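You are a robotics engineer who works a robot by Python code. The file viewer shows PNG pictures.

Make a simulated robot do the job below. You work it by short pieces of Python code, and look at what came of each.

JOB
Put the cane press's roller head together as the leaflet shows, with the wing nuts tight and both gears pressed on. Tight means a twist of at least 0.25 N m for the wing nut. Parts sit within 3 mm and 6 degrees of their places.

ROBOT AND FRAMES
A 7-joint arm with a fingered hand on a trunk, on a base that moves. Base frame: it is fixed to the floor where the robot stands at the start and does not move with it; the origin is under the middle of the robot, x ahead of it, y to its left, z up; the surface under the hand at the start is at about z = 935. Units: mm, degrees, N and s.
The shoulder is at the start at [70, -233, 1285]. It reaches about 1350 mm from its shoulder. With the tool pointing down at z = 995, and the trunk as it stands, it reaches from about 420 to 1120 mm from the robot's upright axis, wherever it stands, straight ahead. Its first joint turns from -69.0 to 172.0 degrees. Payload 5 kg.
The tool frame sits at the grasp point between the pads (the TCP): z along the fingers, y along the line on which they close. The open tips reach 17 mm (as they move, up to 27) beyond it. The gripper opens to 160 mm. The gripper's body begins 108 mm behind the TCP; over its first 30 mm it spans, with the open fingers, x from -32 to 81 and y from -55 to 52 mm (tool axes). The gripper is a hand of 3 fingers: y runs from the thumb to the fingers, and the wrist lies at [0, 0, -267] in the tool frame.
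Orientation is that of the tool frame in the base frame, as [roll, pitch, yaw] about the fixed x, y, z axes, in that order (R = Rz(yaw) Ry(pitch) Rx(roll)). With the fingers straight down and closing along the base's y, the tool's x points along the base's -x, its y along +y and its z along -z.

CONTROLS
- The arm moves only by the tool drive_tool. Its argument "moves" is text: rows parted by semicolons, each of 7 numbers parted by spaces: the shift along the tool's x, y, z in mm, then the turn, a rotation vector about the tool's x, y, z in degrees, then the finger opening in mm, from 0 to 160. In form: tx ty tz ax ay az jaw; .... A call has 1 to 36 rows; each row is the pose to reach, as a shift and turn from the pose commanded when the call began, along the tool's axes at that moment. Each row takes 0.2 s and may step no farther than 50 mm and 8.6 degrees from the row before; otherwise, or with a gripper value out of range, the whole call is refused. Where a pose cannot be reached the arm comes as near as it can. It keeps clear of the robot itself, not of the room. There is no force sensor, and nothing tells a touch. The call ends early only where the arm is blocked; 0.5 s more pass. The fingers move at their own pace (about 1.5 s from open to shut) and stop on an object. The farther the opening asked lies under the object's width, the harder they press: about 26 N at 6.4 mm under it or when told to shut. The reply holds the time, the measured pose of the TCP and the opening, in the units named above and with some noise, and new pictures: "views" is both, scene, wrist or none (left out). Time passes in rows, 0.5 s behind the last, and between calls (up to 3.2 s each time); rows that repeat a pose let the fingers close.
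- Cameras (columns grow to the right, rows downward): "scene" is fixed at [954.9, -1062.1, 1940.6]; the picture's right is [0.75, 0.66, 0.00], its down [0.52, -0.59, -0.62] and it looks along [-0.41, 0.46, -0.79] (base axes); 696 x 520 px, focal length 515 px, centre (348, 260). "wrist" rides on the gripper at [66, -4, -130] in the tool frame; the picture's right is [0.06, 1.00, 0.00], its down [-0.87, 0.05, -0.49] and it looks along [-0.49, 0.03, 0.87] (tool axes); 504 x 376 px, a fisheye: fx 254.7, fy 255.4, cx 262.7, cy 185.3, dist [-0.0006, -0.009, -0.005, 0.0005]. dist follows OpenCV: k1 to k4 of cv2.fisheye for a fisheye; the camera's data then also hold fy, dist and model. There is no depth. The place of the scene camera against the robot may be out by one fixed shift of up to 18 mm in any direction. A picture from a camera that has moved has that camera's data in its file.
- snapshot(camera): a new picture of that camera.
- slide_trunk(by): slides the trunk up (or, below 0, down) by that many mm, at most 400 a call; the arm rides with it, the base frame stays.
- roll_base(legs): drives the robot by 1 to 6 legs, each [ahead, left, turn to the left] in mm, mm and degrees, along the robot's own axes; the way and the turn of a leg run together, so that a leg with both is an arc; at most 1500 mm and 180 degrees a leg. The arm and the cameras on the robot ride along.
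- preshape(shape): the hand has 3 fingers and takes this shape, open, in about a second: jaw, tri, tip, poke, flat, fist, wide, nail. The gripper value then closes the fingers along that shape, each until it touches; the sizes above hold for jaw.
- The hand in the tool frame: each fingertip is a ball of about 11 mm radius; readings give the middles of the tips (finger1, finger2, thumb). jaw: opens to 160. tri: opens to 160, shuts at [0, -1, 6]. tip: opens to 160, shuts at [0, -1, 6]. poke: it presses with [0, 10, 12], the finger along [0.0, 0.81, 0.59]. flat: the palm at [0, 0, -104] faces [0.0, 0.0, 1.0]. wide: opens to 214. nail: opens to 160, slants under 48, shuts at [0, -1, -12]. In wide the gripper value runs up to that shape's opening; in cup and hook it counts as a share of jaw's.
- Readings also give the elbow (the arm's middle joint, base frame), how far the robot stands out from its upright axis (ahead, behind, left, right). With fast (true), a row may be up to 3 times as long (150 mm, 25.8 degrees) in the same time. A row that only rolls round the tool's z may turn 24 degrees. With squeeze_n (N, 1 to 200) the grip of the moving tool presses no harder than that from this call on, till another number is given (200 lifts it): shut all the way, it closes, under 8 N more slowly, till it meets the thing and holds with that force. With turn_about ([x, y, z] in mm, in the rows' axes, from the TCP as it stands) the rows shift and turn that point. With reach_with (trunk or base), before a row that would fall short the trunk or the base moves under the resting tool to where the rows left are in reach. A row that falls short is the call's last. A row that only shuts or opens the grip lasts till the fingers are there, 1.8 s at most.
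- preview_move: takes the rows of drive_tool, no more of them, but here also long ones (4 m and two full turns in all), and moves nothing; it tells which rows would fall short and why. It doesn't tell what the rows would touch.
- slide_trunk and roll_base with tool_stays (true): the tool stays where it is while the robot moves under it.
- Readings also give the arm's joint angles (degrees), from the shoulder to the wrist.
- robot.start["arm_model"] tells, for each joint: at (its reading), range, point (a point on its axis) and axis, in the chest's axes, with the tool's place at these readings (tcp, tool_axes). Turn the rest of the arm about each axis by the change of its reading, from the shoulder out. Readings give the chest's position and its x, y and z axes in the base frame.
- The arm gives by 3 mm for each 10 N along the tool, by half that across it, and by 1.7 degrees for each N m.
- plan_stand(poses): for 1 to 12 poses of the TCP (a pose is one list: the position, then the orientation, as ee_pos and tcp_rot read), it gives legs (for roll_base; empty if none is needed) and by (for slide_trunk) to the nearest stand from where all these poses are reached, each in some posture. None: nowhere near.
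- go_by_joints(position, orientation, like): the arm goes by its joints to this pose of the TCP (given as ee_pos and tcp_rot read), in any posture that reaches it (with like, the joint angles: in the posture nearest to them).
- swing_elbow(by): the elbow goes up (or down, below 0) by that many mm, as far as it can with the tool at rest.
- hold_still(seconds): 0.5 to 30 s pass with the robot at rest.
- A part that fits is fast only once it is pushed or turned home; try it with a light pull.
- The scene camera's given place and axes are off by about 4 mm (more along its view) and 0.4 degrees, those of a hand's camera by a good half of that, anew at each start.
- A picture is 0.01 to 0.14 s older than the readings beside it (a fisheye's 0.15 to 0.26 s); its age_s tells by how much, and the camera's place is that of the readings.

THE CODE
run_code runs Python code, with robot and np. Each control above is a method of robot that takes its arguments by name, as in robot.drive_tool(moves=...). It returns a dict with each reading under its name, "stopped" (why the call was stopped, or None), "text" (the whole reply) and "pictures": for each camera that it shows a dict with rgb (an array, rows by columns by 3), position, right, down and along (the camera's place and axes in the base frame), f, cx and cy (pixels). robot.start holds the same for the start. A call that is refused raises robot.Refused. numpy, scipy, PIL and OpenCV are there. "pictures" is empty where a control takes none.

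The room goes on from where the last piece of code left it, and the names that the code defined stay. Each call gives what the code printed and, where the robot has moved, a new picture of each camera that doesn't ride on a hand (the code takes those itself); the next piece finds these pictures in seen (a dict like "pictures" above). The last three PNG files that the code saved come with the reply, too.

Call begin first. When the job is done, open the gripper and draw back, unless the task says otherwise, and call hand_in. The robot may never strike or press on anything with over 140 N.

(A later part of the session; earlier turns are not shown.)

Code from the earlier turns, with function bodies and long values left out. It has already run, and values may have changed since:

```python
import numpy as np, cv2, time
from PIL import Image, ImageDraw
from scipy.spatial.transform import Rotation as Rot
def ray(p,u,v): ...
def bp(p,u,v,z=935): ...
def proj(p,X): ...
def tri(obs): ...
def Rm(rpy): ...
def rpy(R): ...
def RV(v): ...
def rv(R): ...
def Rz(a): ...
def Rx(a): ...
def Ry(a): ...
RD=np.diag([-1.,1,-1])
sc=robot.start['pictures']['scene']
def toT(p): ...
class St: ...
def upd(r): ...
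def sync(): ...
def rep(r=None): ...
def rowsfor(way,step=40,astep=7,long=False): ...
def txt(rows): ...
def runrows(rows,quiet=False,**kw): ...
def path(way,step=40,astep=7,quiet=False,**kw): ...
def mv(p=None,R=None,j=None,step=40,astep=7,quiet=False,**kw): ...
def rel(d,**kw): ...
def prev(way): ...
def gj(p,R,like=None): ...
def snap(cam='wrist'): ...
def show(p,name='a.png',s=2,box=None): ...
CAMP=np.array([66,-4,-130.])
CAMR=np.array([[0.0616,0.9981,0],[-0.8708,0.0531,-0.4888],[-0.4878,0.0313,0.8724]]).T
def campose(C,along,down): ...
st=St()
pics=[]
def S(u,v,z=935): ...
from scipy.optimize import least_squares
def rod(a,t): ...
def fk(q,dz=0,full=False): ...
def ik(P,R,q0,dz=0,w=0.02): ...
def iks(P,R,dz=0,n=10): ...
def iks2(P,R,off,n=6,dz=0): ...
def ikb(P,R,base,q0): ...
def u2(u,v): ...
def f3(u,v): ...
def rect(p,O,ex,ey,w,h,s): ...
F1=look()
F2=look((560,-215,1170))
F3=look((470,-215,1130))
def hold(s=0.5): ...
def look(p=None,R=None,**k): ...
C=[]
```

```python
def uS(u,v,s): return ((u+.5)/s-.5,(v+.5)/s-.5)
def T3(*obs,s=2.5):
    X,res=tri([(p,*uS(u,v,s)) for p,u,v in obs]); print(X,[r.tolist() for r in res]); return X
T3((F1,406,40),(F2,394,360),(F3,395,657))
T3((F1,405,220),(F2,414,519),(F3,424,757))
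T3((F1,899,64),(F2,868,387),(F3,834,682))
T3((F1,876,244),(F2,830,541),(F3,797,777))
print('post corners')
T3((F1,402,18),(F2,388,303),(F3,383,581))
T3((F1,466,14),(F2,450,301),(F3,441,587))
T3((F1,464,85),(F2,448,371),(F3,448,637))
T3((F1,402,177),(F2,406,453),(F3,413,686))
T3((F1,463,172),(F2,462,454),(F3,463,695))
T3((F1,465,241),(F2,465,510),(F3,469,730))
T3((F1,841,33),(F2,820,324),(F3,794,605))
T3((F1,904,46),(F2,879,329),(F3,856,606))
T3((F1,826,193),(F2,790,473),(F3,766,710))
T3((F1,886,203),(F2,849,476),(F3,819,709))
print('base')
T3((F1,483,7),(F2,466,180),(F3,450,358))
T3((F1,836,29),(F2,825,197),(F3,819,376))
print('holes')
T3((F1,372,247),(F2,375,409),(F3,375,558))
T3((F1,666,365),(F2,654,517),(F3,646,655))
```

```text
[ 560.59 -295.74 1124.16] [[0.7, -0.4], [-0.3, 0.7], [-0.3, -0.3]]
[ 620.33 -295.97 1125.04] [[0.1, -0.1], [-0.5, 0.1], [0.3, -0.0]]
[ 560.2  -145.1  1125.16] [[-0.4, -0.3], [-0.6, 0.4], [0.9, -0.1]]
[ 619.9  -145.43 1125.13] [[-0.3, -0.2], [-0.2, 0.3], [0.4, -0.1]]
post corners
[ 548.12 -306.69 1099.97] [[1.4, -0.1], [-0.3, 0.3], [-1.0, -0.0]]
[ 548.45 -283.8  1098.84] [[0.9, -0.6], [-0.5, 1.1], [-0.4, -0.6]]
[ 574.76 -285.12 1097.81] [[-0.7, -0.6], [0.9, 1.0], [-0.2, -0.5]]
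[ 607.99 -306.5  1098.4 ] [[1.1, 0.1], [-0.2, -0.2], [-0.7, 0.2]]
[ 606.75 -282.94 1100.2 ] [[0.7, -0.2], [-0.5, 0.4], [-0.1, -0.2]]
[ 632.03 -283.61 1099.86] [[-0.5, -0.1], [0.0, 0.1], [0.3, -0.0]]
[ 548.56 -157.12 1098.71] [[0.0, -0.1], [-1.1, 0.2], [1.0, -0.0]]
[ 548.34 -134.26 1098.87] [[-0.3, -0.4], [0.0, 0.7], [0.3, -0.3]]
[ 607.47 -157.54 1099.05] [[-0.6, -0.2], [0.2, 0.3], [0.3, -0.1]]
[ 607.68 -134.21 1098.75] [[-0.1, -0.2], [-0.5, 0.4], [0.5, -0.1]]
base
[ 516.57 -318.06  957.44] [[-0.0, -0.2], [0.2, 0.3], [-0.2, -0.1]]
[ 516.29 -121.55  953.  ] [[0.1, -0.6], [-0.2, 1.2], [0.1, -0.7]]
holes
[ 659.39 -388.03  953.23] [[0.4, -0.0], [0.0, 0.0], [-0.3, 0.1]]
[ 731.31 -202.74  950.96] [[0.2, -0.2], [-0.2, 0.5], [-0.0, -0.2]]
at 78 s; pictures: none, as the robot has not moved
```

```python
src4 = r'''
from scipy.ndimage import map_coordinates
def camR(p): return np.stack([p['right'],p['down'],p['along']],1)
def adj(p,m):
    q=dict(p);R=camR(p);q['position']=p['position']+R@m[:3];R=R@RV(m[3:6]);q['right'],q['down'],q['along']=R.T;return q
def box(x0,x1,y0,y1,z0,z1,which='all'):
    E=[]
    zs={'all':(z0,z1),'top':(z1,),'topv':(z1,),'v':(),'none':()}[which]
    for z in zs:
        E+=[((x0,y0,z),(x1,y0,z)),((x0,y1,z),(x1,y1,z)),((x0,y0,z),(x0,y1,z)),((x1,y0,z),(x1,y1,z))]
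    if which in('all','topv','v'):
        E+=[((x,y,z0),(x,y,z1)) for x in(x0,x1) for y in (y0,y1)]
    return E,[(x0,x1,y0,y1,z0,z1)]
def circ(cx,cy,z,r,n=12,a0=0,a1=360):
    t=np.radians(np.linspace(a0,a1,n+1));P=np.stack([cx+r*np.cos(t),cy+r*np.sin(t),z+0*t],1)
    return [(P[i],P[i+1]) for i in range(n)],[]
def poly(P,close=True):
    n=len(P);return [(P[i],P[(i+1)%n]) for i in range(n if close else n-1)],[]
def join(*L): return np.array([e for l in L for e in l[0]],float),np.array([b for l in L for b in l[1]],float).reshape(-1,6)
def visible(X,C,B):
    vis=np.ones(len(X),bool);D=C-X;D[np.abs(D)<1e-9]=1e-9
    for b in B:
        lo=np.minimum(b[0::2],b[1::2])+.15;hi=np.maximum(b[0::2],b[1::2])-.15
        t0=(lo-X)/D;t1=(hi-X)/D
        tn=np.minimum(t0,t1).max(1);tf=np.maximum(t0,t1).min(1)
        vis&=~((tn<tf)&(tf>0)&(tn<1))
    return vis
def samples(E,ds=3):
    idx=[];ts=[]
    for i,e in enumerate(E):
        L=np.linalg.norm(e[1]-e[0]);n=max(1,int(L/ds))
        for k in range(n): idx.append(i);ts.append((k+.5)/n)
    return np.array(idx),np.array(ts)[:,None]
def pts(E,idx,ts): return E[idx,0]*(1-ts)+E[idx,1]*ts
def findedges(p,uv,nrm,rng,thr,dark):
    if 'sm' not in p: p['sm']=cv2.GaussianBlur(p['rgb'].astype(np.float32),(0,0),0.6)
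    s=np.arange(-rng-1,rng+1.01,.25);tg=np.stack([-nrm[:,1],nrm[:,0]],1)
    V=0
    for o in(-1,0,1):
        Q=uv[:,None]+o*tg[:,None]+s[None,:,None]*nrm[:,None]
        V=V+cv2.remap(p['sm'],Q[...,0].astype(np.float32),Q[...,1].astype(np.float32),cv2.INTER_CUBIC)/3
    G=np.linalg.norm(V[:,4:]-V[:,:-4],axis=2);s=s[2:-2]
    lm=np.zeros_like(G,bool);lm[:,1:-1]=(G[:,1:-1]>=G[:,:-2])&(G[:,1:-1]>=G[:,2:])
    sc=np.sqrt(G)*lm*np.exp(-.5*(s/(rng*.7))**2);k=np.clip(sc.argmax(1),1,len(s)-2);r=np.arange(len(k))
    a,b,c=G[r,k-1],G[r,k],G[r,k+1];off=s[k]+.25*np.clip(.5*(a-c)/np.minimum(a-2*b+c,-1e-6),-1,1)
    ok=(b>thr)&lm[r,k]&(V.max(2).min(1)>dark)&(uv[:,0]>3)&(uv[:,0]<p['rgb'].shape[1]-4)&(uv[:,1]>3)&(uv[:,1]<p['rgb'].shape[0]-4)
    return off,ok
def fit(model,x0,ims,free=None,rngs=(4,3,2,1.5),camf=None,thr=7,dark=0,ds=3,prior=None,verbose=True):
    """model(x)->(E,B,R,t); x dict"""
    x=dict(x0);free=list(free or x.keys())
    camf=camf or (lambda p,x:p)
    for rng in rngs:
        E,B,R,t=model(x);idx,ts=samples(E,ds);Xl=pts(E,idx,ts);Tn=E[idx,1]-E[idx,0];Tn/=np.linalg.norm(Tn,axis=1)[:,None]
        obs=[]
        for p in ims:
            q=camf(p,x);vis=visible(Xl,R.T@(q['position']-t),B)
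            uv=proj(q,Xl@R.T+t);d=proj(q,(Xl+Tn*.5)@R.T+t)-uv;l=np.linalg.norm(d,axis=1);d/=l[:,None]+1e-9
            n=np.stack([-d[:,1],d[:,0]],1);off,ok=findedges(p,uv,n,rng,thr,dark);ok&=vis&(l>.08)
            if p.get('mask') is not None:
                ok&=~p['mask'][np.clip(uv[:,1].astype(int),0,p['mask'].shape[0]-1),np.clip(uv[:,0].astype(int),0,p['mask'].shape[1]-1)]
            obs.append((ok,(uv+off[:,None]*n)[ok],n[ok]))
        def f(v):
            y=dict(x);y.update(zip(free,v));E,B,R,t=model(y);X=pts(E,idx,ts)@R.T+t
            r=[((proj(camf(p,y),X[ok])-u)*n).sum(1) for p,(ok,u,n) in zip(ims,obs)]
            r.append(np.array([(y[k]-x0[k])/(prior or {}).get(k,30)*.5 for k in free]))
            return np.concatenate(r)
        s=least_squares(f,[x[k] for k in free],loss='cauchy',f_scale=rng/4,max_nfev=15,diff_step=None)
        x.update(zip(free,[float(v) for v in s.x]))
    if verbose: print({k:round(x[k],2) for k in free},'n',len(s.fun),'med',np.round(np.median(np.abs(s.fun)),2))
    return x
def overlay(p,mods,s=4,box_=None,pad=15,col=(255,0,255)):
    U=[]
    for (E,B,R,t) in mods:
        idx,ts=samples(E,1.0);Xl=pts(E,idx,ts);vis=visible(Xl,R.T@(p['position']-t),B);U.append(proj(p,Xl[vis]@R.T+t))
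    U=np.vstack(U)
    if box_ is None:
        c=(U.min(0)+U.max(0))/2;h=(U.max(0)-U.min(0))/2+pad;box_=(int(c[0]-h[0]),int(c[1]-h[1]),int(c[0]+h[0]),int(c[1]+h[1]))
    im=Image.fromarray(p['rgb']).crop(box_);im=im.resize((int(im.width*s),int(im.height*s)),Image.BICUBIC);d=ImageDraw.Draw(im)
    for u,v in U:
        a=(u-box_[0]+.5)*s-.5;b=(v-box_[1]+.5)*s-.5;d.rectangle((a-.5,b-.5,a+.5,b+.5),fill=col)
    return im
_n=[0]
def out(*ims,cols=None):
    ims=[Image.fromarray(i) if isinstance(i,np.ndarray) else i for i in ims];cols=cols or len(ims)
    w=max(i.width for i in ims);h=max(i.height for i in ims);rows=-(-len(ims)//cols)
    o=Image.new('RGB',(w*cols,h*rows))
    for k,i in enumerate(ims): o.paste(i,(k%cols*w,k//cols*h))
    if max(o.size)>1800: f=1800/max(o.size);o=o.resize((int(o.width*f),int(o.height*f)),Image.LANCZOS)
    _n[0]+=1;o.save('o%d.png'%_n[0])
def crop(p,b=None,s=2):
    im=Image.fromarray(p['rgb'])
    if b: im=im.crop(b)
    return im.resize((int(im.width*s),int(im.height*s)),Image.BICUBIC)
def near(p,X,h=45,s=5):
    u,v=proj(p,X);return crop(p,(int(u-h),int(v-h),int(u+h),int(v+h)),s)
def ortho(p,c,z,h=40,s=6,grid=10):
    # rows: +a downward, columns: +b rightward
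    im=Image.fromarray(rect(p,(c[0]-h,c[1]-h,z),(0,1,0),(1,0,0),2*h,2*h,s));d=ImageDraw.Draw(im)
    for a in np.arange(np.ceil((c[0]-h)/grid)*grid,c[0]+h,grid):
        y=(a-c[0]+h)*s;d.text((0,y-5),'%d'%a,fill=(0,0,255))
        for b in np.arange(np.ceil((c[1]-h)/grid)*grid,c[1]+h,grid):
            x=(b-c[1]+h)*s;d.line((x-2,y,x+2,y),fill=(0,0,255));d.line((x,y-2,x,y+2),fill=(0,0,255))
    for b in np.arange(np.ceil((c[1]-h)/grid)*grid,c[1]+h,grid): d.text(((b-c[1]+h)*s-10,0),'%d'%b,fill=(0,0,255))
    return im
'''
open('h4.py','w').write(src4); exec(src4)
def frame_m(x):
    L=[]
    for sa in(-1,1):
        for sb in(-1,1):
            L.append(box(sa*x['ai'],sa*x['ao'],sb*x['bi'],sb*x['bo'],1005,x['zt'],'topv'))
            L.append(box(sa*x['ai'],sa*(x['ao']+8),sb*x['bi'],sb*x['bo'],950,1005,'none'))
            L.append(box(sa*30-4,sa*30+4,sb*75-4,sb*75+4,x['zt'],1125,'none'))
    L.append(box(-x['ba'],x['ba'],-x['bb'],x['bb'],938,x['zb'],'top'))
    return (*join(*L),Rz(x['yaw']),np.array([x['a'],x['b'],0]))
fx=dict(a=590.2,b=-220.5,yaw=0,ai=18,ao=42,bi=63,bo=87,zt=1099,ba=75,bb=100,zb=950,m0=0,m1=0,m2=0,m3=0,m4=0,m5=0)
ims=[F1,F2,F3]+C
g=cv2.cvtColor(np.median(np.stack([p['rgb'] for p in ims]),0).astype(np.uint8),cv2.COLOR_RGB2HSV)[...,2]
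mask160=cv2.dilate((g<75).astype(np.uint8),np.ones((9,9)))>0
for p in ims: p['mask']=mask160
cf=lambda p,x: adj(p,np.array([x['m%d'%i] for i in range(6)]))
fx1=fit(frame_m,fx,ims,camf=cf,rngs=(4,3,2,2,1.5))
def fromtcp(p):
    q=dict(p);q['position']=p['tp']+p['tR']@CAMP;q['right'],q['down'],q['along']=(p['tR']@CAMR).T;return q
fx2=fit(frame_m,fx,[fromtcp(p) for p in ims],camf=cf,rngs=(4,3,2,2,1.5))
out(*[overlay(cf(p,fx1),[frame_m(fx1)],3,(140,0,440,330)) for p in (F2,F3)])
```

```text
{'a': 589.63, 'b': -219.76, 'yaw': -0.17, 'ai': 16.95, 'ao': 42.01, 'bi': 63.33, 'bo': 86.67, 'zt': 1086.05, 'ba': 73.34, 'bb': 98.62, 'zb': 942.43, 'm0': 1.54, 'm1': -6.62, 'm2': 11.76, 'm3': 0.05, 'm4': -0.13, 'm5': 0.08} n 4727 med 0.36
{'a': 589.3, 'b': -219.82, 'yaw': -0.09, 'ai': 16.87, 'ao': 41.81, 'bi': 63.2, 'bo': 86.33, 'zt': 1013.5, 'ba': 72.44, 'bb': 97.35, 'zb': 866.1, 'm0': -0.07, 'm1': -42.95, 'm2': 75.62, 'm3': -0.39, 'm4': 0.1, 'm5': 0.11} n 1586 med 0.33
at 78 s; pictures: o1.png
```

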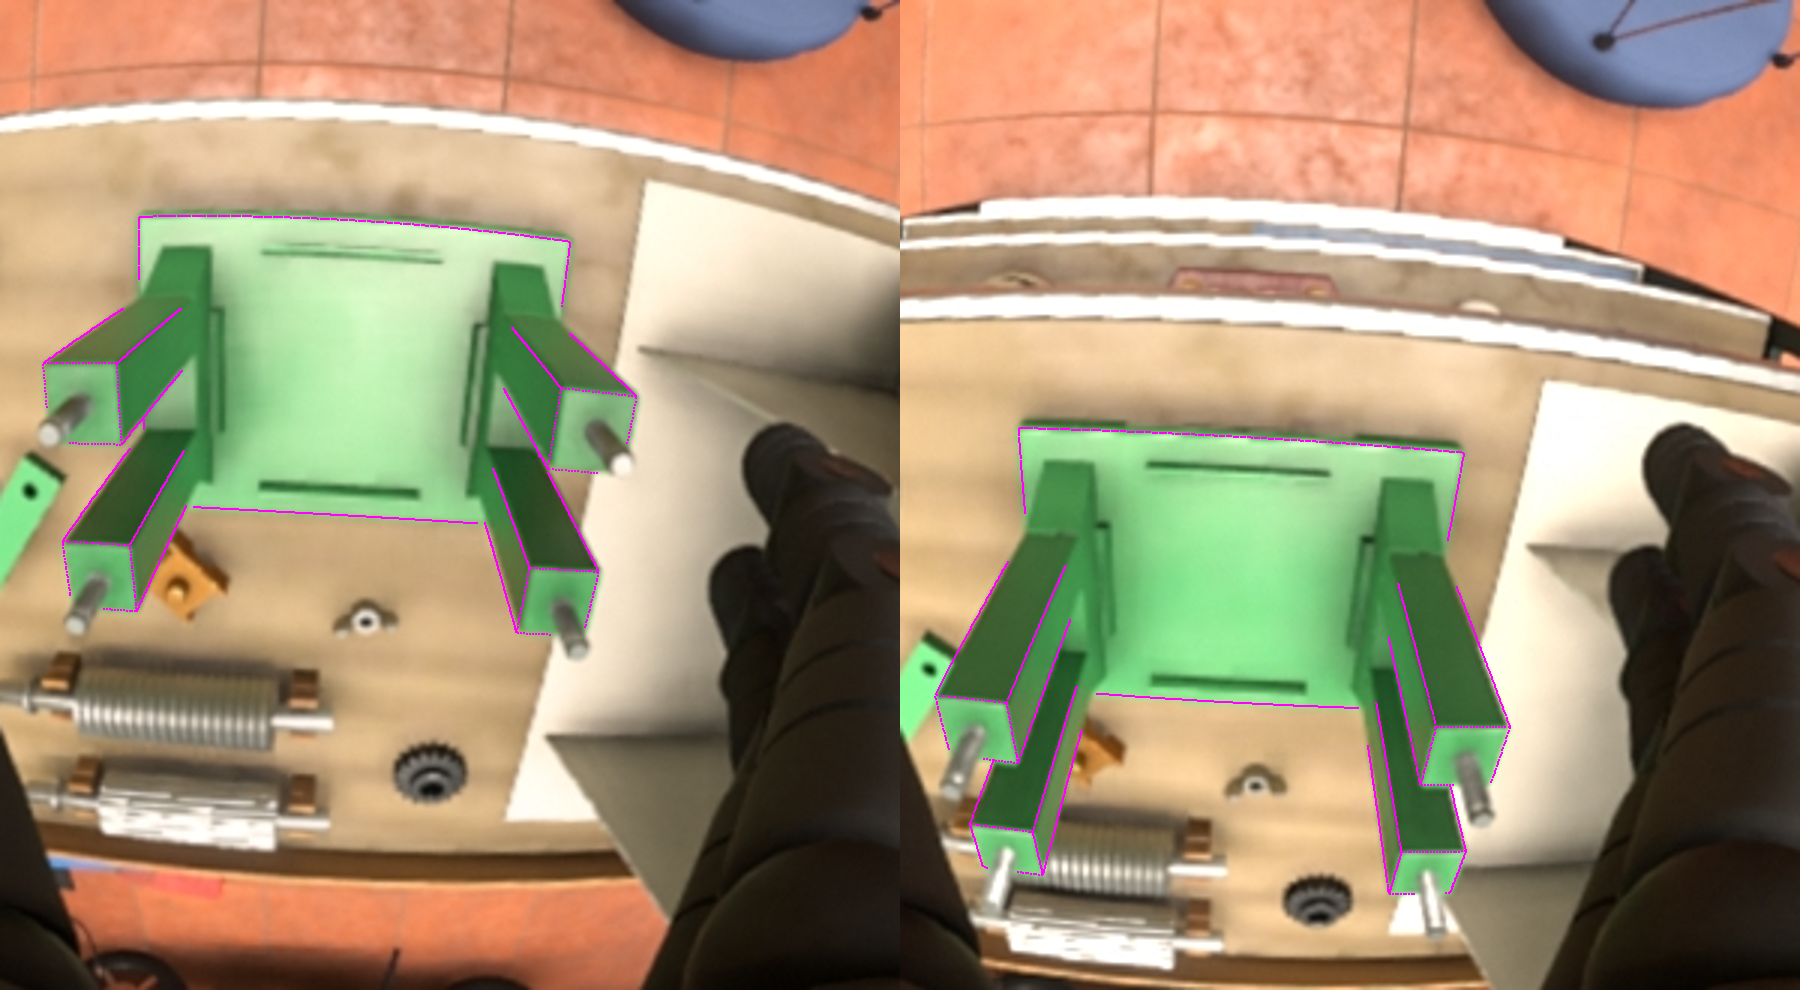

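```python
mv((600,-330,1170),RD,quiet=True)
D=[]
for P,R in [((600,-340,1130),Rx(25)@RD),((590,-370,1090),Rx(30)@Rz(70)@RD),((480,-300,1140),Ry(-25)@Rz(20)@RD),((700,-300,1150),Ry(25)@RD)]:
    mv((st.cp[0],st.cp[1],1180),quiet=True); mv((P[0],P[1],1180),R,quiet=True)
    D.append(look(P,R)); rep()
mv((660,-330,1180),RD)
for p in D: p['mask']=mask160
ims=[F1,F2,F3]+C+D
fx1=fit(frame_m,fx,ims,camf=cf,rngs=(4,3,2,2,1.5),prior={'m0':.3,'m1':.3,'m2':.3})
for p in ims:
    y=dict(fx1,d0=0,d1=0,d2=0)
    def cf2(p,x):
        q=cf(p,x);q['position']=q['position']+[x['d0'],x['d1'],x['d2']];return q
    y=fit(frame_m,y,[p],['d0','d1','d2'],camf=cf2,rngs=(3,2,1.5)); print('     ',p['tp']+p['tR']@CAMP-p['position'])
```

```text
t 85.5 p [ 598.21 -337.51 1131.4 ] err [-1.79  2.49  1.4 ] rerr [-0.1 -0.1 -0.1] open 160.0 q [36, 129, -76, 93, -50, 53, 13] stop None
t 90.7 p [ 590.04 -368.4  1093.  ] err [0.04 1.6  3.  ] rerr [ 0.14 -0.13 -0.04] open 160.0 q [26, 128, -84, 89, -23, 62, -47] stop None
t 97.1 p [ 478.97 -297.25 1142.6 ] err [-1.03  2.75  2.6 ] rerr [-0.2  -0.08  0.03] open 160.0 q [96, 147, -78, 128, -81, 0, -7] stop None
t 103.3 p [ 699.92 -297.02 1151.9 ] err [-0.08  2.98  1.9 ] rerr [-0.18 -0.1   0.08] open 160.0 q [-12, 123, -36, 80, -77, 47, 9] stop None
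t 105.5 p [ 658.84 -326.85 1183.1 ] err [-1.16  3.15  3.1 ] rerr [-0.3  0.1 -0.1] open 160.0 q [21, 132, -59, 101, -52, 32, 24] stop None
{'a': 589.73, 'b': -219.94, 'yaw': -0.14, 'ai': 16.92, 'ao': 42.05, 'bi': 63.33, 'bo': 86.45, 'zt': 1101.74, 'ba': 73.36, 'bb': 98.03, 'zb': 958.8, 'm0': 1.64, 'm1': 0.72, 'm2': -2.06, 'm3': -0.08, 'm4': -0.14, 'm5': 0.1} n 7189 med 0.37
{'d0': -0.38, 'd1': -0.42, 'd2': -1.51} n 586 med 0.4
      [-1.55  0.51  0.14]
{'d0': 0.52, 'd1': -0.75, 'd2': -1.53} n 616 med 0.23
      [ 0.95  0.51 -0.87]
{'d0': -0.43, 'd1': 0.08, 'd2': 0.1} n 583 med 0.18
      [-1.39  0.98 -0.5 ]
{'d0': -0.56, 'd1': 0.41, 'd2': -0.12} n 623 med 0.36
      [ 0.64  1.45 -0.29]
{'d0': 0.22, 'd1': 0.45, 'd2': -1.53} n 450 med 0.24
      [ 0.48  1.14 -0.76]
{'d0': -0.38, 'd1': -0.21, 'd2': -1.26} n 617 med 0.23
      [-1.4  -1.19 -0.69]
{'d0': 0.5, 'd1': 1.24, 'd2': -0.4} n 638 med 0.28
      [-0.48  0.38  0.79]
{'d0': -0.31, 'd1': -0.2, 'd2': -0.36} n 428 med 0.27
      [1.05 0.14 0.98]
{'d0': -0.42, 'd1': -0.16, 'd2': 7.9} n 187 med 0.18
      [-1.01  1.92  1.  ]
{'d0': -0.04, 'd1': -0.43, 'd2': 0.41} n 337 med 0.16
      [-0.18  0.52  0.08]
{'d0': 0.36, 'd1': 1.12, 'd2': 0.42} n 614 med 0.28
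      [-0.34  0.96  1.02]
{'d0': -0.15, 'd1': -0.22, 'd2': 0.23} n 518 med 0.29
      [-0.83  0.09  2.06]
{'d0': 1.27, 'd1': 1.5, 'd2': -0.6} n 591 med 0.28
      [-0.51  1.6   0.02]
{'d0': 0.31, 'd1': -0.14, 'd2': 0.17} n 577 med 0.23
      [0.76 0.46 1.32]
at 105 s; pictures: scene
```

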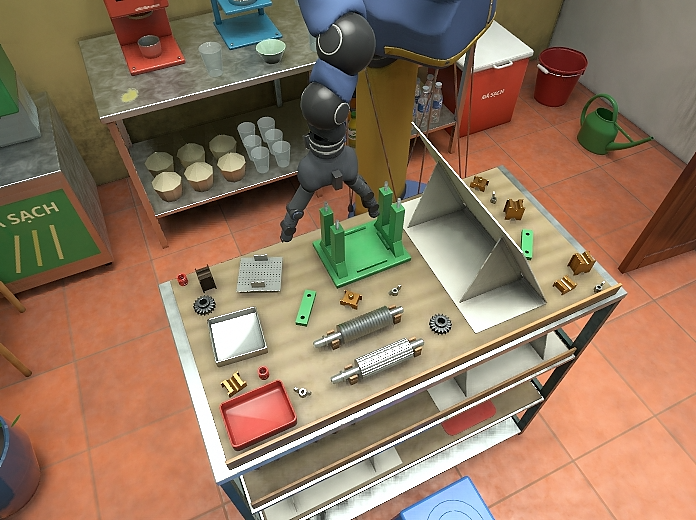

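```python
good=[p for p in pics[14:]]
CP0=np.mean([p['tR'].T@(p['position']-p['tp']) for p in good],0)
CR0=Rot.from_matrix([p['tR'].T@camR(p) for p in good]).mean().as_matrix()
print(CP0,CR0)
def avgpose(p):
    R1=camR(p)@CR0.T; R=Rot.from_matrix([R1,p['tR']]).mean().as_matrix()
    t=(p['position']-R@CP0+p['tp'])/2
    return t,R
def withmount(p,cp,cR):
    q=dict(p);t,R=p['T'];q['position']=t+R@cp;q['right'],q['down'],q['along']=(R@cR).T;return q
for p in ims: p['T']=avgpose(p)
def posts_m(x):
    L=[]
    for sa in(-1,1):
        for sb in(-1,1):
            L.append(box(sa*x['ai'],sa*x['ao'],sb*x['bi'],sb*x['bo'],1005,x['zt'],'topv'))
            L.append(box(sa*30-4,sa*30+4,sb*75-4,sb*75+4,x['zt'],1127,'none'))
    return (*join(*L),Rz(x['yaw']),np.array([x['a'],x['b'],0]))
cf3=lambda p,x: withmount(p,CP0+[x['m0'],x['m1'],x['m2']],RV([x['m3'],x['m4'],x['m5']])@CR0)
x0=dict(fx1,m0=0,m1=0,m2=0,m3=0,m4=0,m5=0,zt=1099.5)
fx3=fit(frame_m,x0,ims,camf=cf3,rngs=(3,2,2,1.5),prior={'m0':.3,'m1':.3,'m2':.3})
fx4=fit(posts_m,dict(fx3),ims,free=[k for k in fx3 if k not in('ba','bb','zb')],camf=cf3,rngs=(2,1.5,1.5),prior={'m0':.3,'m1':.3,'m2':.3})
out(*[overlay(cf3(p,fx3),[frame_m(fx3)],3,(150,0,450,300)) for p in (D[0],D[1],D[2],D[3])],cols=2)
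```

```text
[  65.46   -4.78 -129.76] [[ 0.06 -0.87 -0.49]
 [ 1.    0.05  0.03]
 [-0.   -0.49  0.87]]
{'a': 589.57, 'b': -219.95, 'yaw': -0.05, 'ai': 16.91, 'ao': 41.96, 'bi': 63.33, 'bo': 86.41, 'zt': 1100.92, 'ba': 73.17, 'bb': 97.72, 'zb': 959.0, 'm0': 0.85, 'm1': 1.11, 'm2': -0.66, 'm3': -0.03, 'm4': -0.21, 'm5': 0.07} n 7140 med 0.35
{'a': 589.66, 'b': -219.94, 'yaw': -0.05, 'ai': 16.97, 'ao': 41.97, 'bi': 63.41, 'bo': 86.49, 'zt': 1101.34, 'm0': 1.11, 'm1': 0.6, 'm2': -1.02, 'm3': -0.12, 'm4': -0.28, 'm5': 0.03} n 5180 med 0.37
at 105 s; pictures: o2.png
```

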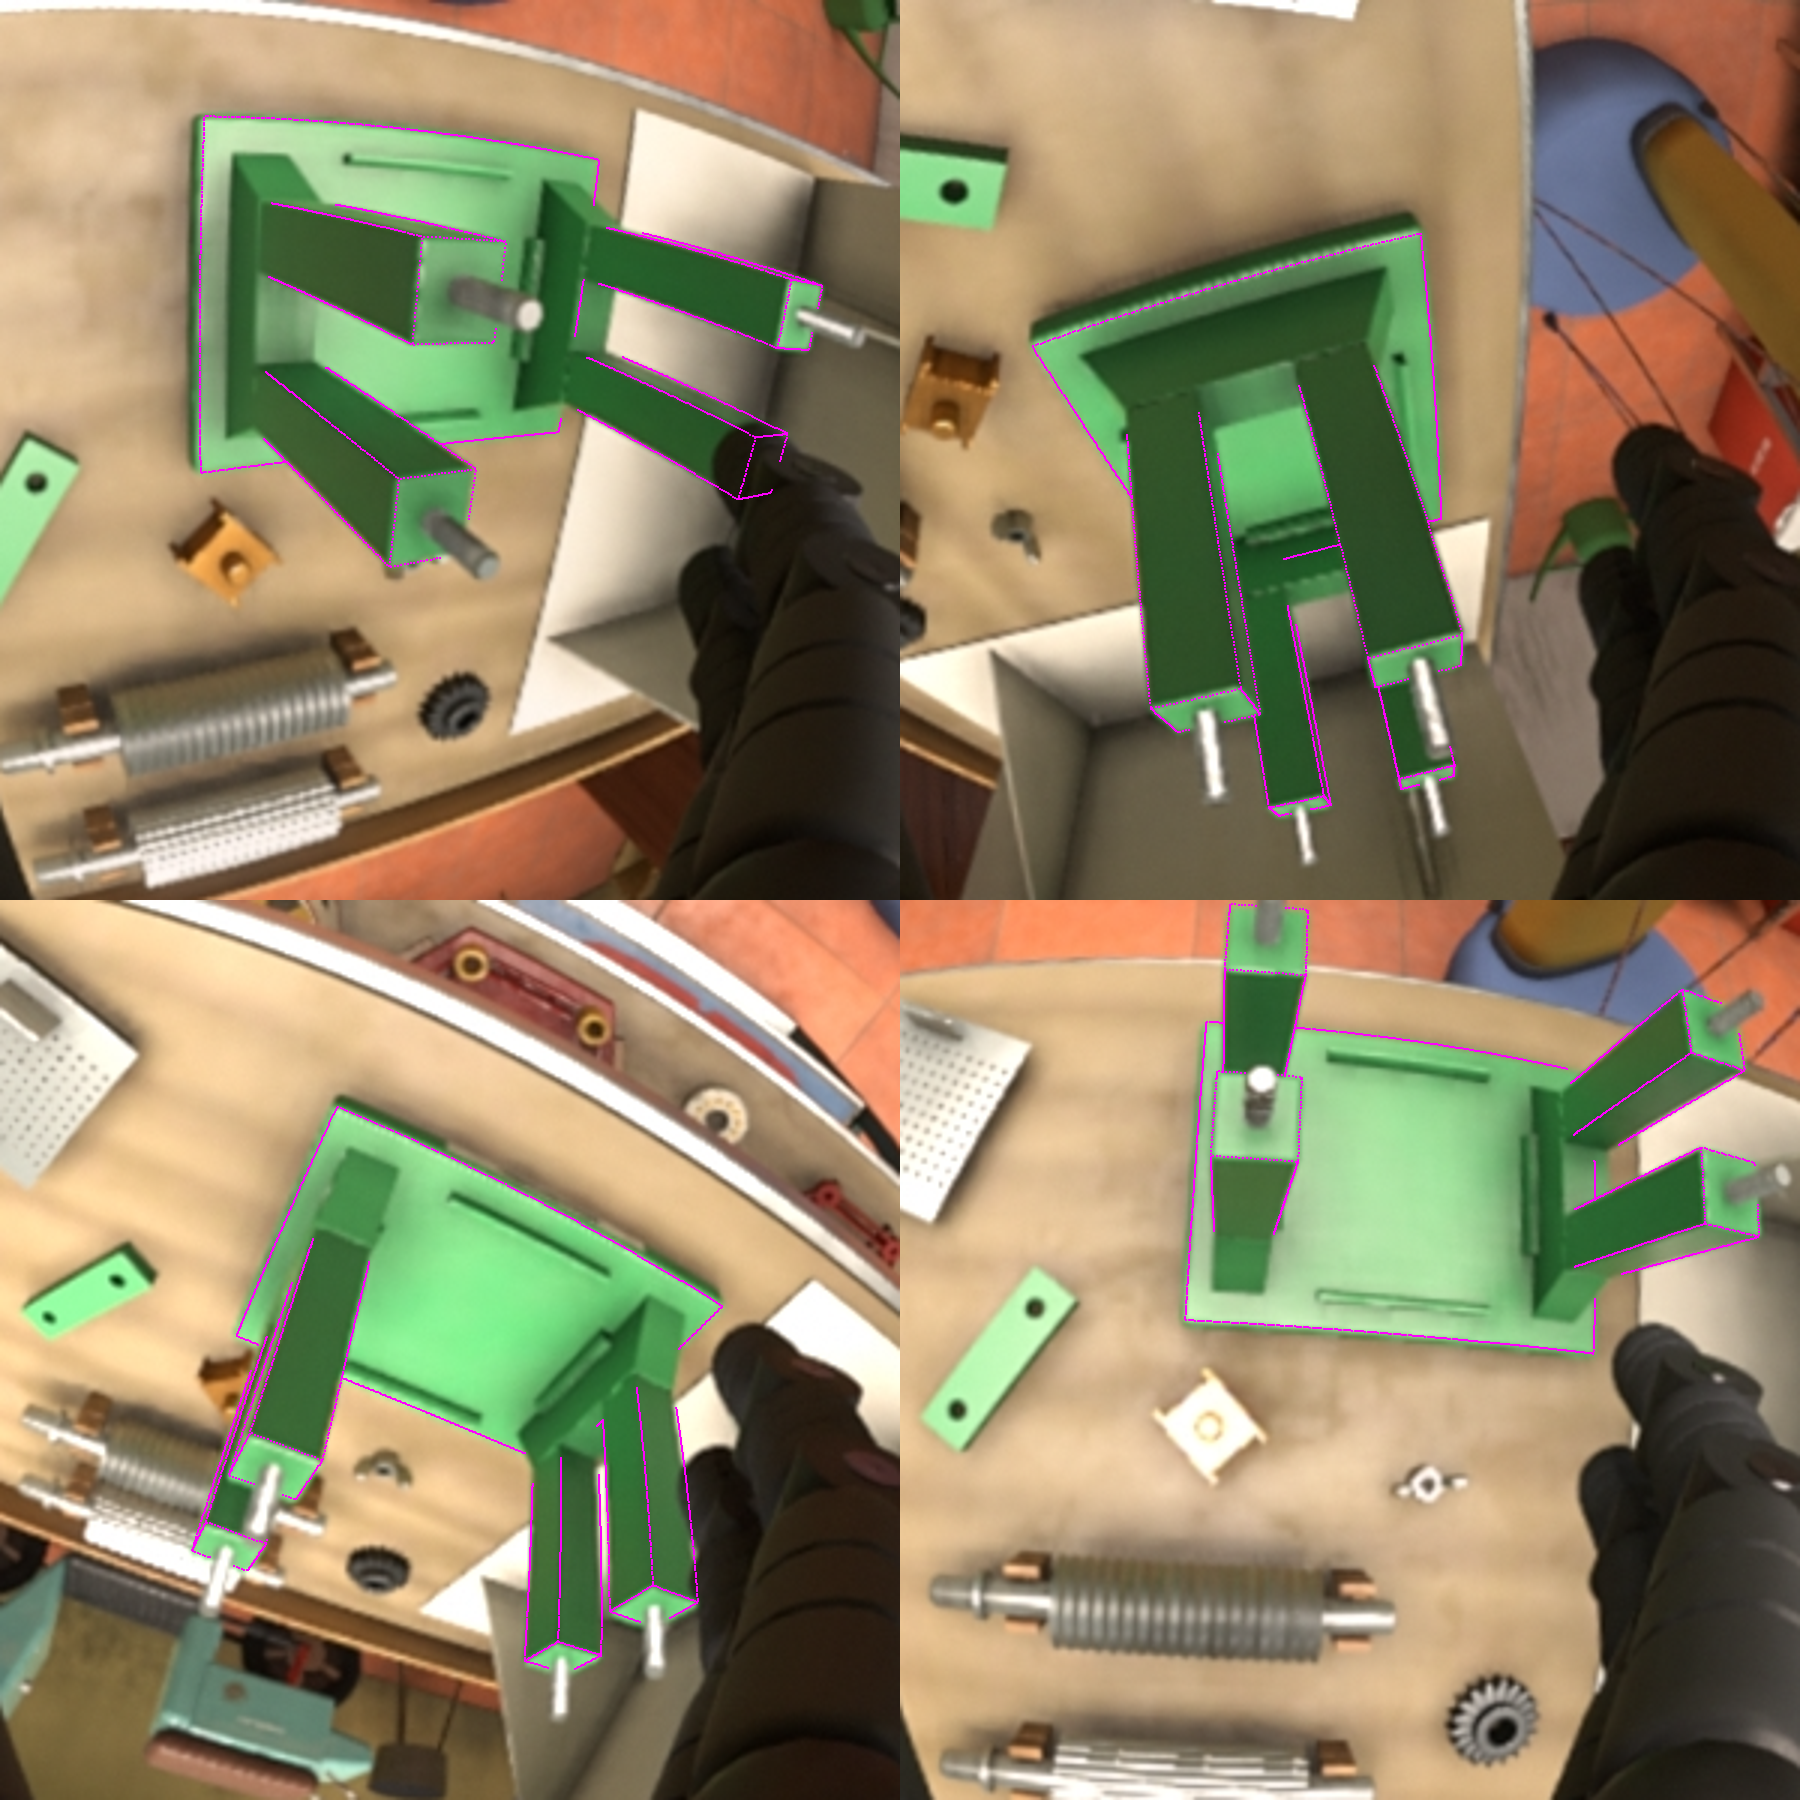

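```python
CP=CP0+[1.0,.8,-.8]; CR=RV([-.07,-.25,.05])@CR0
def cal(p):
    p['T']=avgpose(p); q=withmount(p,CP,CR); pics[p['id']]=q; return q
def look(p=None,R=None,**k):
    if p is not None or R is not None: mv(p,R,quiet=True,**k)
    hold(); q=cal(snap()); st.last=q
    if st.open>155 and st.r['shape']=='jaw': q['mask']=mask160
    return q
ims=[withmount(p,CP,CR) for p in ims]; F1,F2,F3=ims[:3];C=ims[3:10];D=ims[10:]
FA,FB=589.6,-219.95
mv((660,-480,1180),quiet=True)
G=[look(P) for P in [(560,-480,1060),(480,-500,1050),(500,-600,1050),(620,-590,1060),(720,-580,1060),(820,-560,1060)]]
rep()
out(*[crop(p,(60,0,460,300),1.5) for p in G],cols=3)
```

```text
t 119.4 p [ 818.46 -558.86 1063.2 ] err [-1.54  1.14  3.2 ] rerr [-0.2  0.2  0. ] open 160.0 q [-22, 108, -42, 44, -46, 55, 6] stop None
at 119 s; pictures: scene, o3.png
```

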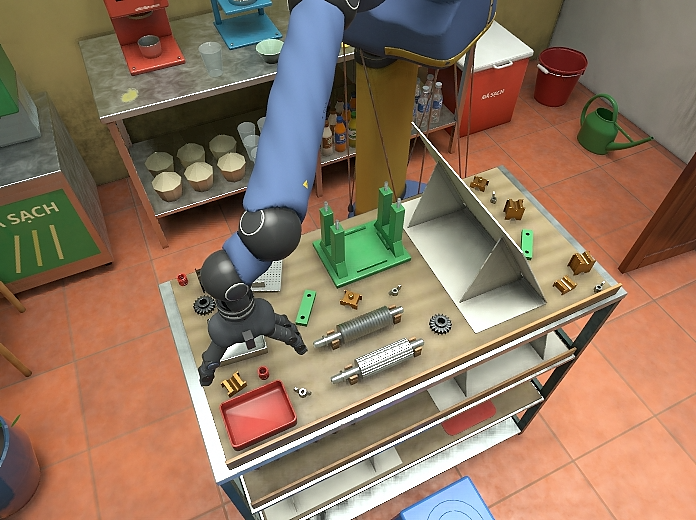

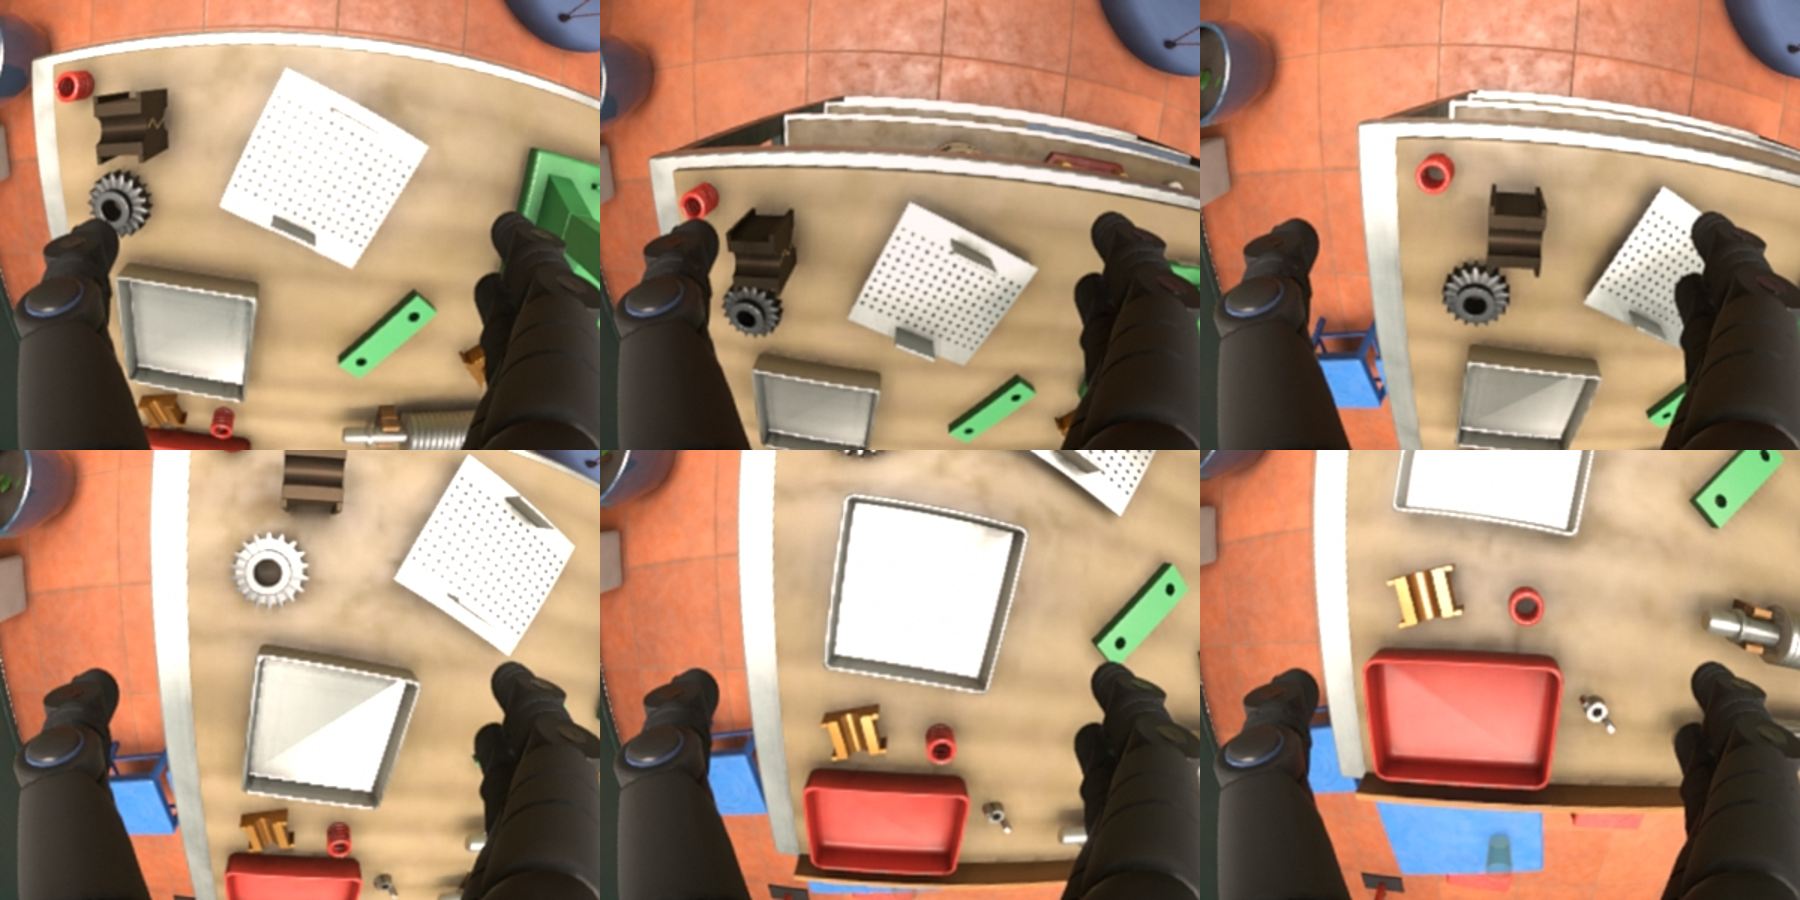

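```python
def g(i,u,v): return (G[i],60+(u-600*(i%3)+.5)/1.5-.5,(v-450*(i//3)+.5)/1.5-.5)
def TT(*o):
    X,r=tri(o);print(X,[x.tolist() for x in r]);return X
print('tray');
TT(g(0,118,277),g(3,258,654),g(4,846,493));TT(g(0,258,299),g(3,420,683),g(4,1028,528));TT(g(0,244,402),g(3,381,809),g(4,988,694));TT(g(3,243,794),g(4,823,668))
print('sieve')
TT(g(0,286,68),g(1,911,201),g(2,1663,186));TT(g(0,429,147),g(1,1037,267),g(3,576,546));TT(g(0,352,268),g(1,964,366),g(3,512,655));TT(g(0,219,205),g(1,848,317),g(3,394,578))
print('tabs');TT(g(0,271,227),g(1,894,342));TT(g(0,315,246),g(1,933,361));TT(g(1,952,251),g(3,521,496));TT(g(1,998,274),g(3,555,529))
out(ortho(G[4],(690,-577),965,70,6),ortho(G[3],(690,-577),965,70,6),ortho(G[0],(548,-475),948,70,6),ortho(F1,(FA,FB),959,70,6),cols=2)
```

```text
tray
[ 630.26 -616.9   965.25] [[-1.0, -0.7], [1.0, 0.3], [0.2, 0.7]]
[ 642.02 -509.55  965.17] [[-1.1, -0.6], [1.1, -0.2], [0.0, 1.0]]
[ 749.18 -521.18  969.17] [[0.4, 0.2], [-0.6, 0.2], [0.2, -0.6]]
[ 737.05 -628.26  972.47] [[0.0, -0.0], [-0.1, 0.0]]
sieve
[ 486.62 -494.91  954.15] [[0.7, 0.1], [-0.9, -0.1], [0.2, 0.0]]
[ 526.9  -402.3   956.67] [[0.1, -0.7], [0.1, 0.4], [-0.2, 0.3]]
[ 615.86 -443.19  961.  ] [[0.4, 0.0], [-0.3, -0.0], [0.0, -0.0]]
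[ 576.88 -535.53  955.59] [[0.5, 0.1], [-0.9, -0.3], [0.6, 0.3]]
tabs
[ 583.66 -499.56  973.75] [[-0.1, 0.0], [0.1, -0.0]]
[ 589.54 -471.92  985.62] [[-0.0, 0.0], [0.0, -0.0]]
[ 508.91 -467.88  977.87] [[0.3, 0.2], [-0.3, -0.2]]
[ 522.83 -437.04  976.33] [[-0.6, -0.5], [0.6, 0.5]]
at 119 s; pictures: o4.png
```

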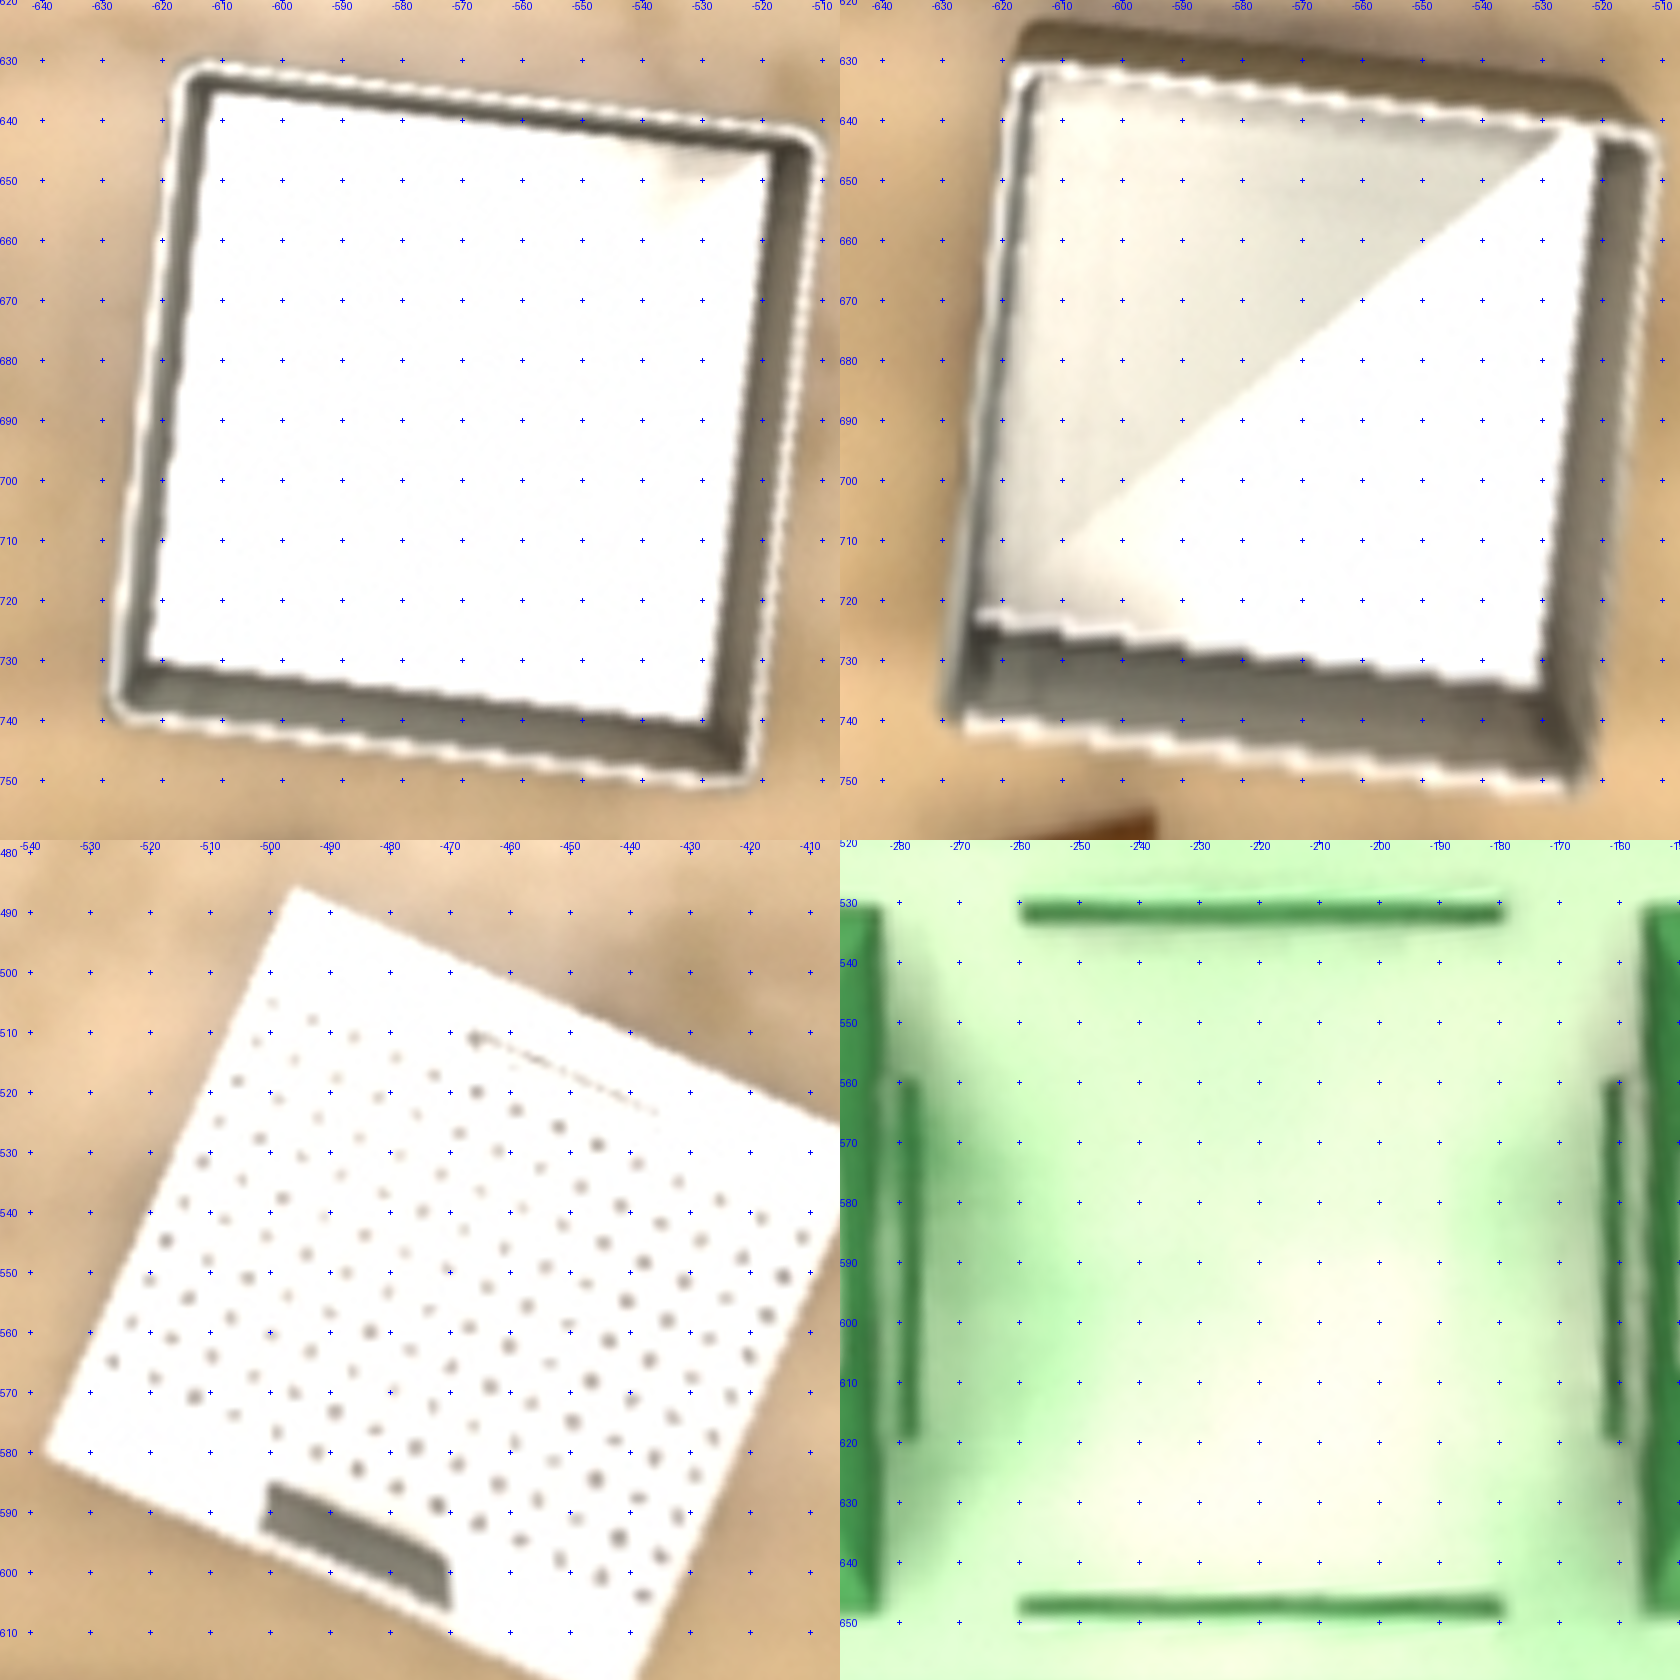

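```python
def pose(x): return Rz(x['yaw'])@RV([x.get('rx',0),x.get('ry',0),0]),np.array([x['a'],x['b'],x['z']])
def tray_m(x):
    h=x['h'];w=x['w'];w2=x['w2'];E=[]
    for s in(-1,1):
        E+=[((s*w,-w2+6,h),(s*w,w2-6,h)),((-w+6,s*w2,h),(w-6,s*w2,h))]
        E+=[((s*(w-x['t']),-w2+6,h),(s*(w-x['t']),w2-6,h)),((-w+6,s*(w2-x['t']),h),(w-6,s*(w2-x['t']),h))]
        E+=[((s*w,-w2+6,0),(s*w,w2-6,0)),((-w+6,s*w2,0),(w-6,s*w2,0))]
    return (*join((E,[(-w,w,-w2,w2,0,h)])),*pose(x))
tr=fit(tray_m,dict(a=690.5,b=-569.3,z=943,yaw=-6,h=23,w=55,w2=55,t=2.5),[G[0],G[1],G[2],G[3],G[4],C[0]],rngs=(2,1.5,1.5,1.2))
def sieve_m(x):
    w=x['w'];w2=x['w2'];L=[box(-w,w,-w2,w2,-2,0,'top')]
    for s in(-1,1): L.append(box(s*(x['ta']-x['tt']),s*(x['ta']+x['tt']),-x['tw'],x['tw'],0,x['th'],'topv'))
    return (*join(*L),*pose(x))
sv=fit(sieve_m,dict(a=551.5,b=-469,z=956,yaw=-23.7,w=50,w2=50,ta=41,tt=1.5,tw=15,th=21),G[:4],rngs=(3,2,1.5,1.5))
out(overlay(G[3],[tray_m(tr)],4),overlay(G[2],[tray_m(tr)],4),overlay(G[1],[sieve_m(sv)],4),overlay(G[3],[sieve_m(sv)],4),cols=2)
out(crop(sc,(225,245,300,305),10))
```

```text
{'a': 690.64, 'b': -569.71, 'z': 943.3, 'yaw': -6.35, 'h': 22.27, 'w': 55.6, 'w2': 54.87, 't': 2.38} n 1642 med 0.33
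{'a': 552.3, 'b': -469.35, 'z': 955.92, 'yaw': -23.81, 'w': 50.14, 'w2': 51.35, 'ta': 40.61, 'tt': 0.89, 'tw': 15.48, 'th': 19.56} n 720 med 0.22
at 119 s; pictures: o5.png, o6.png
```

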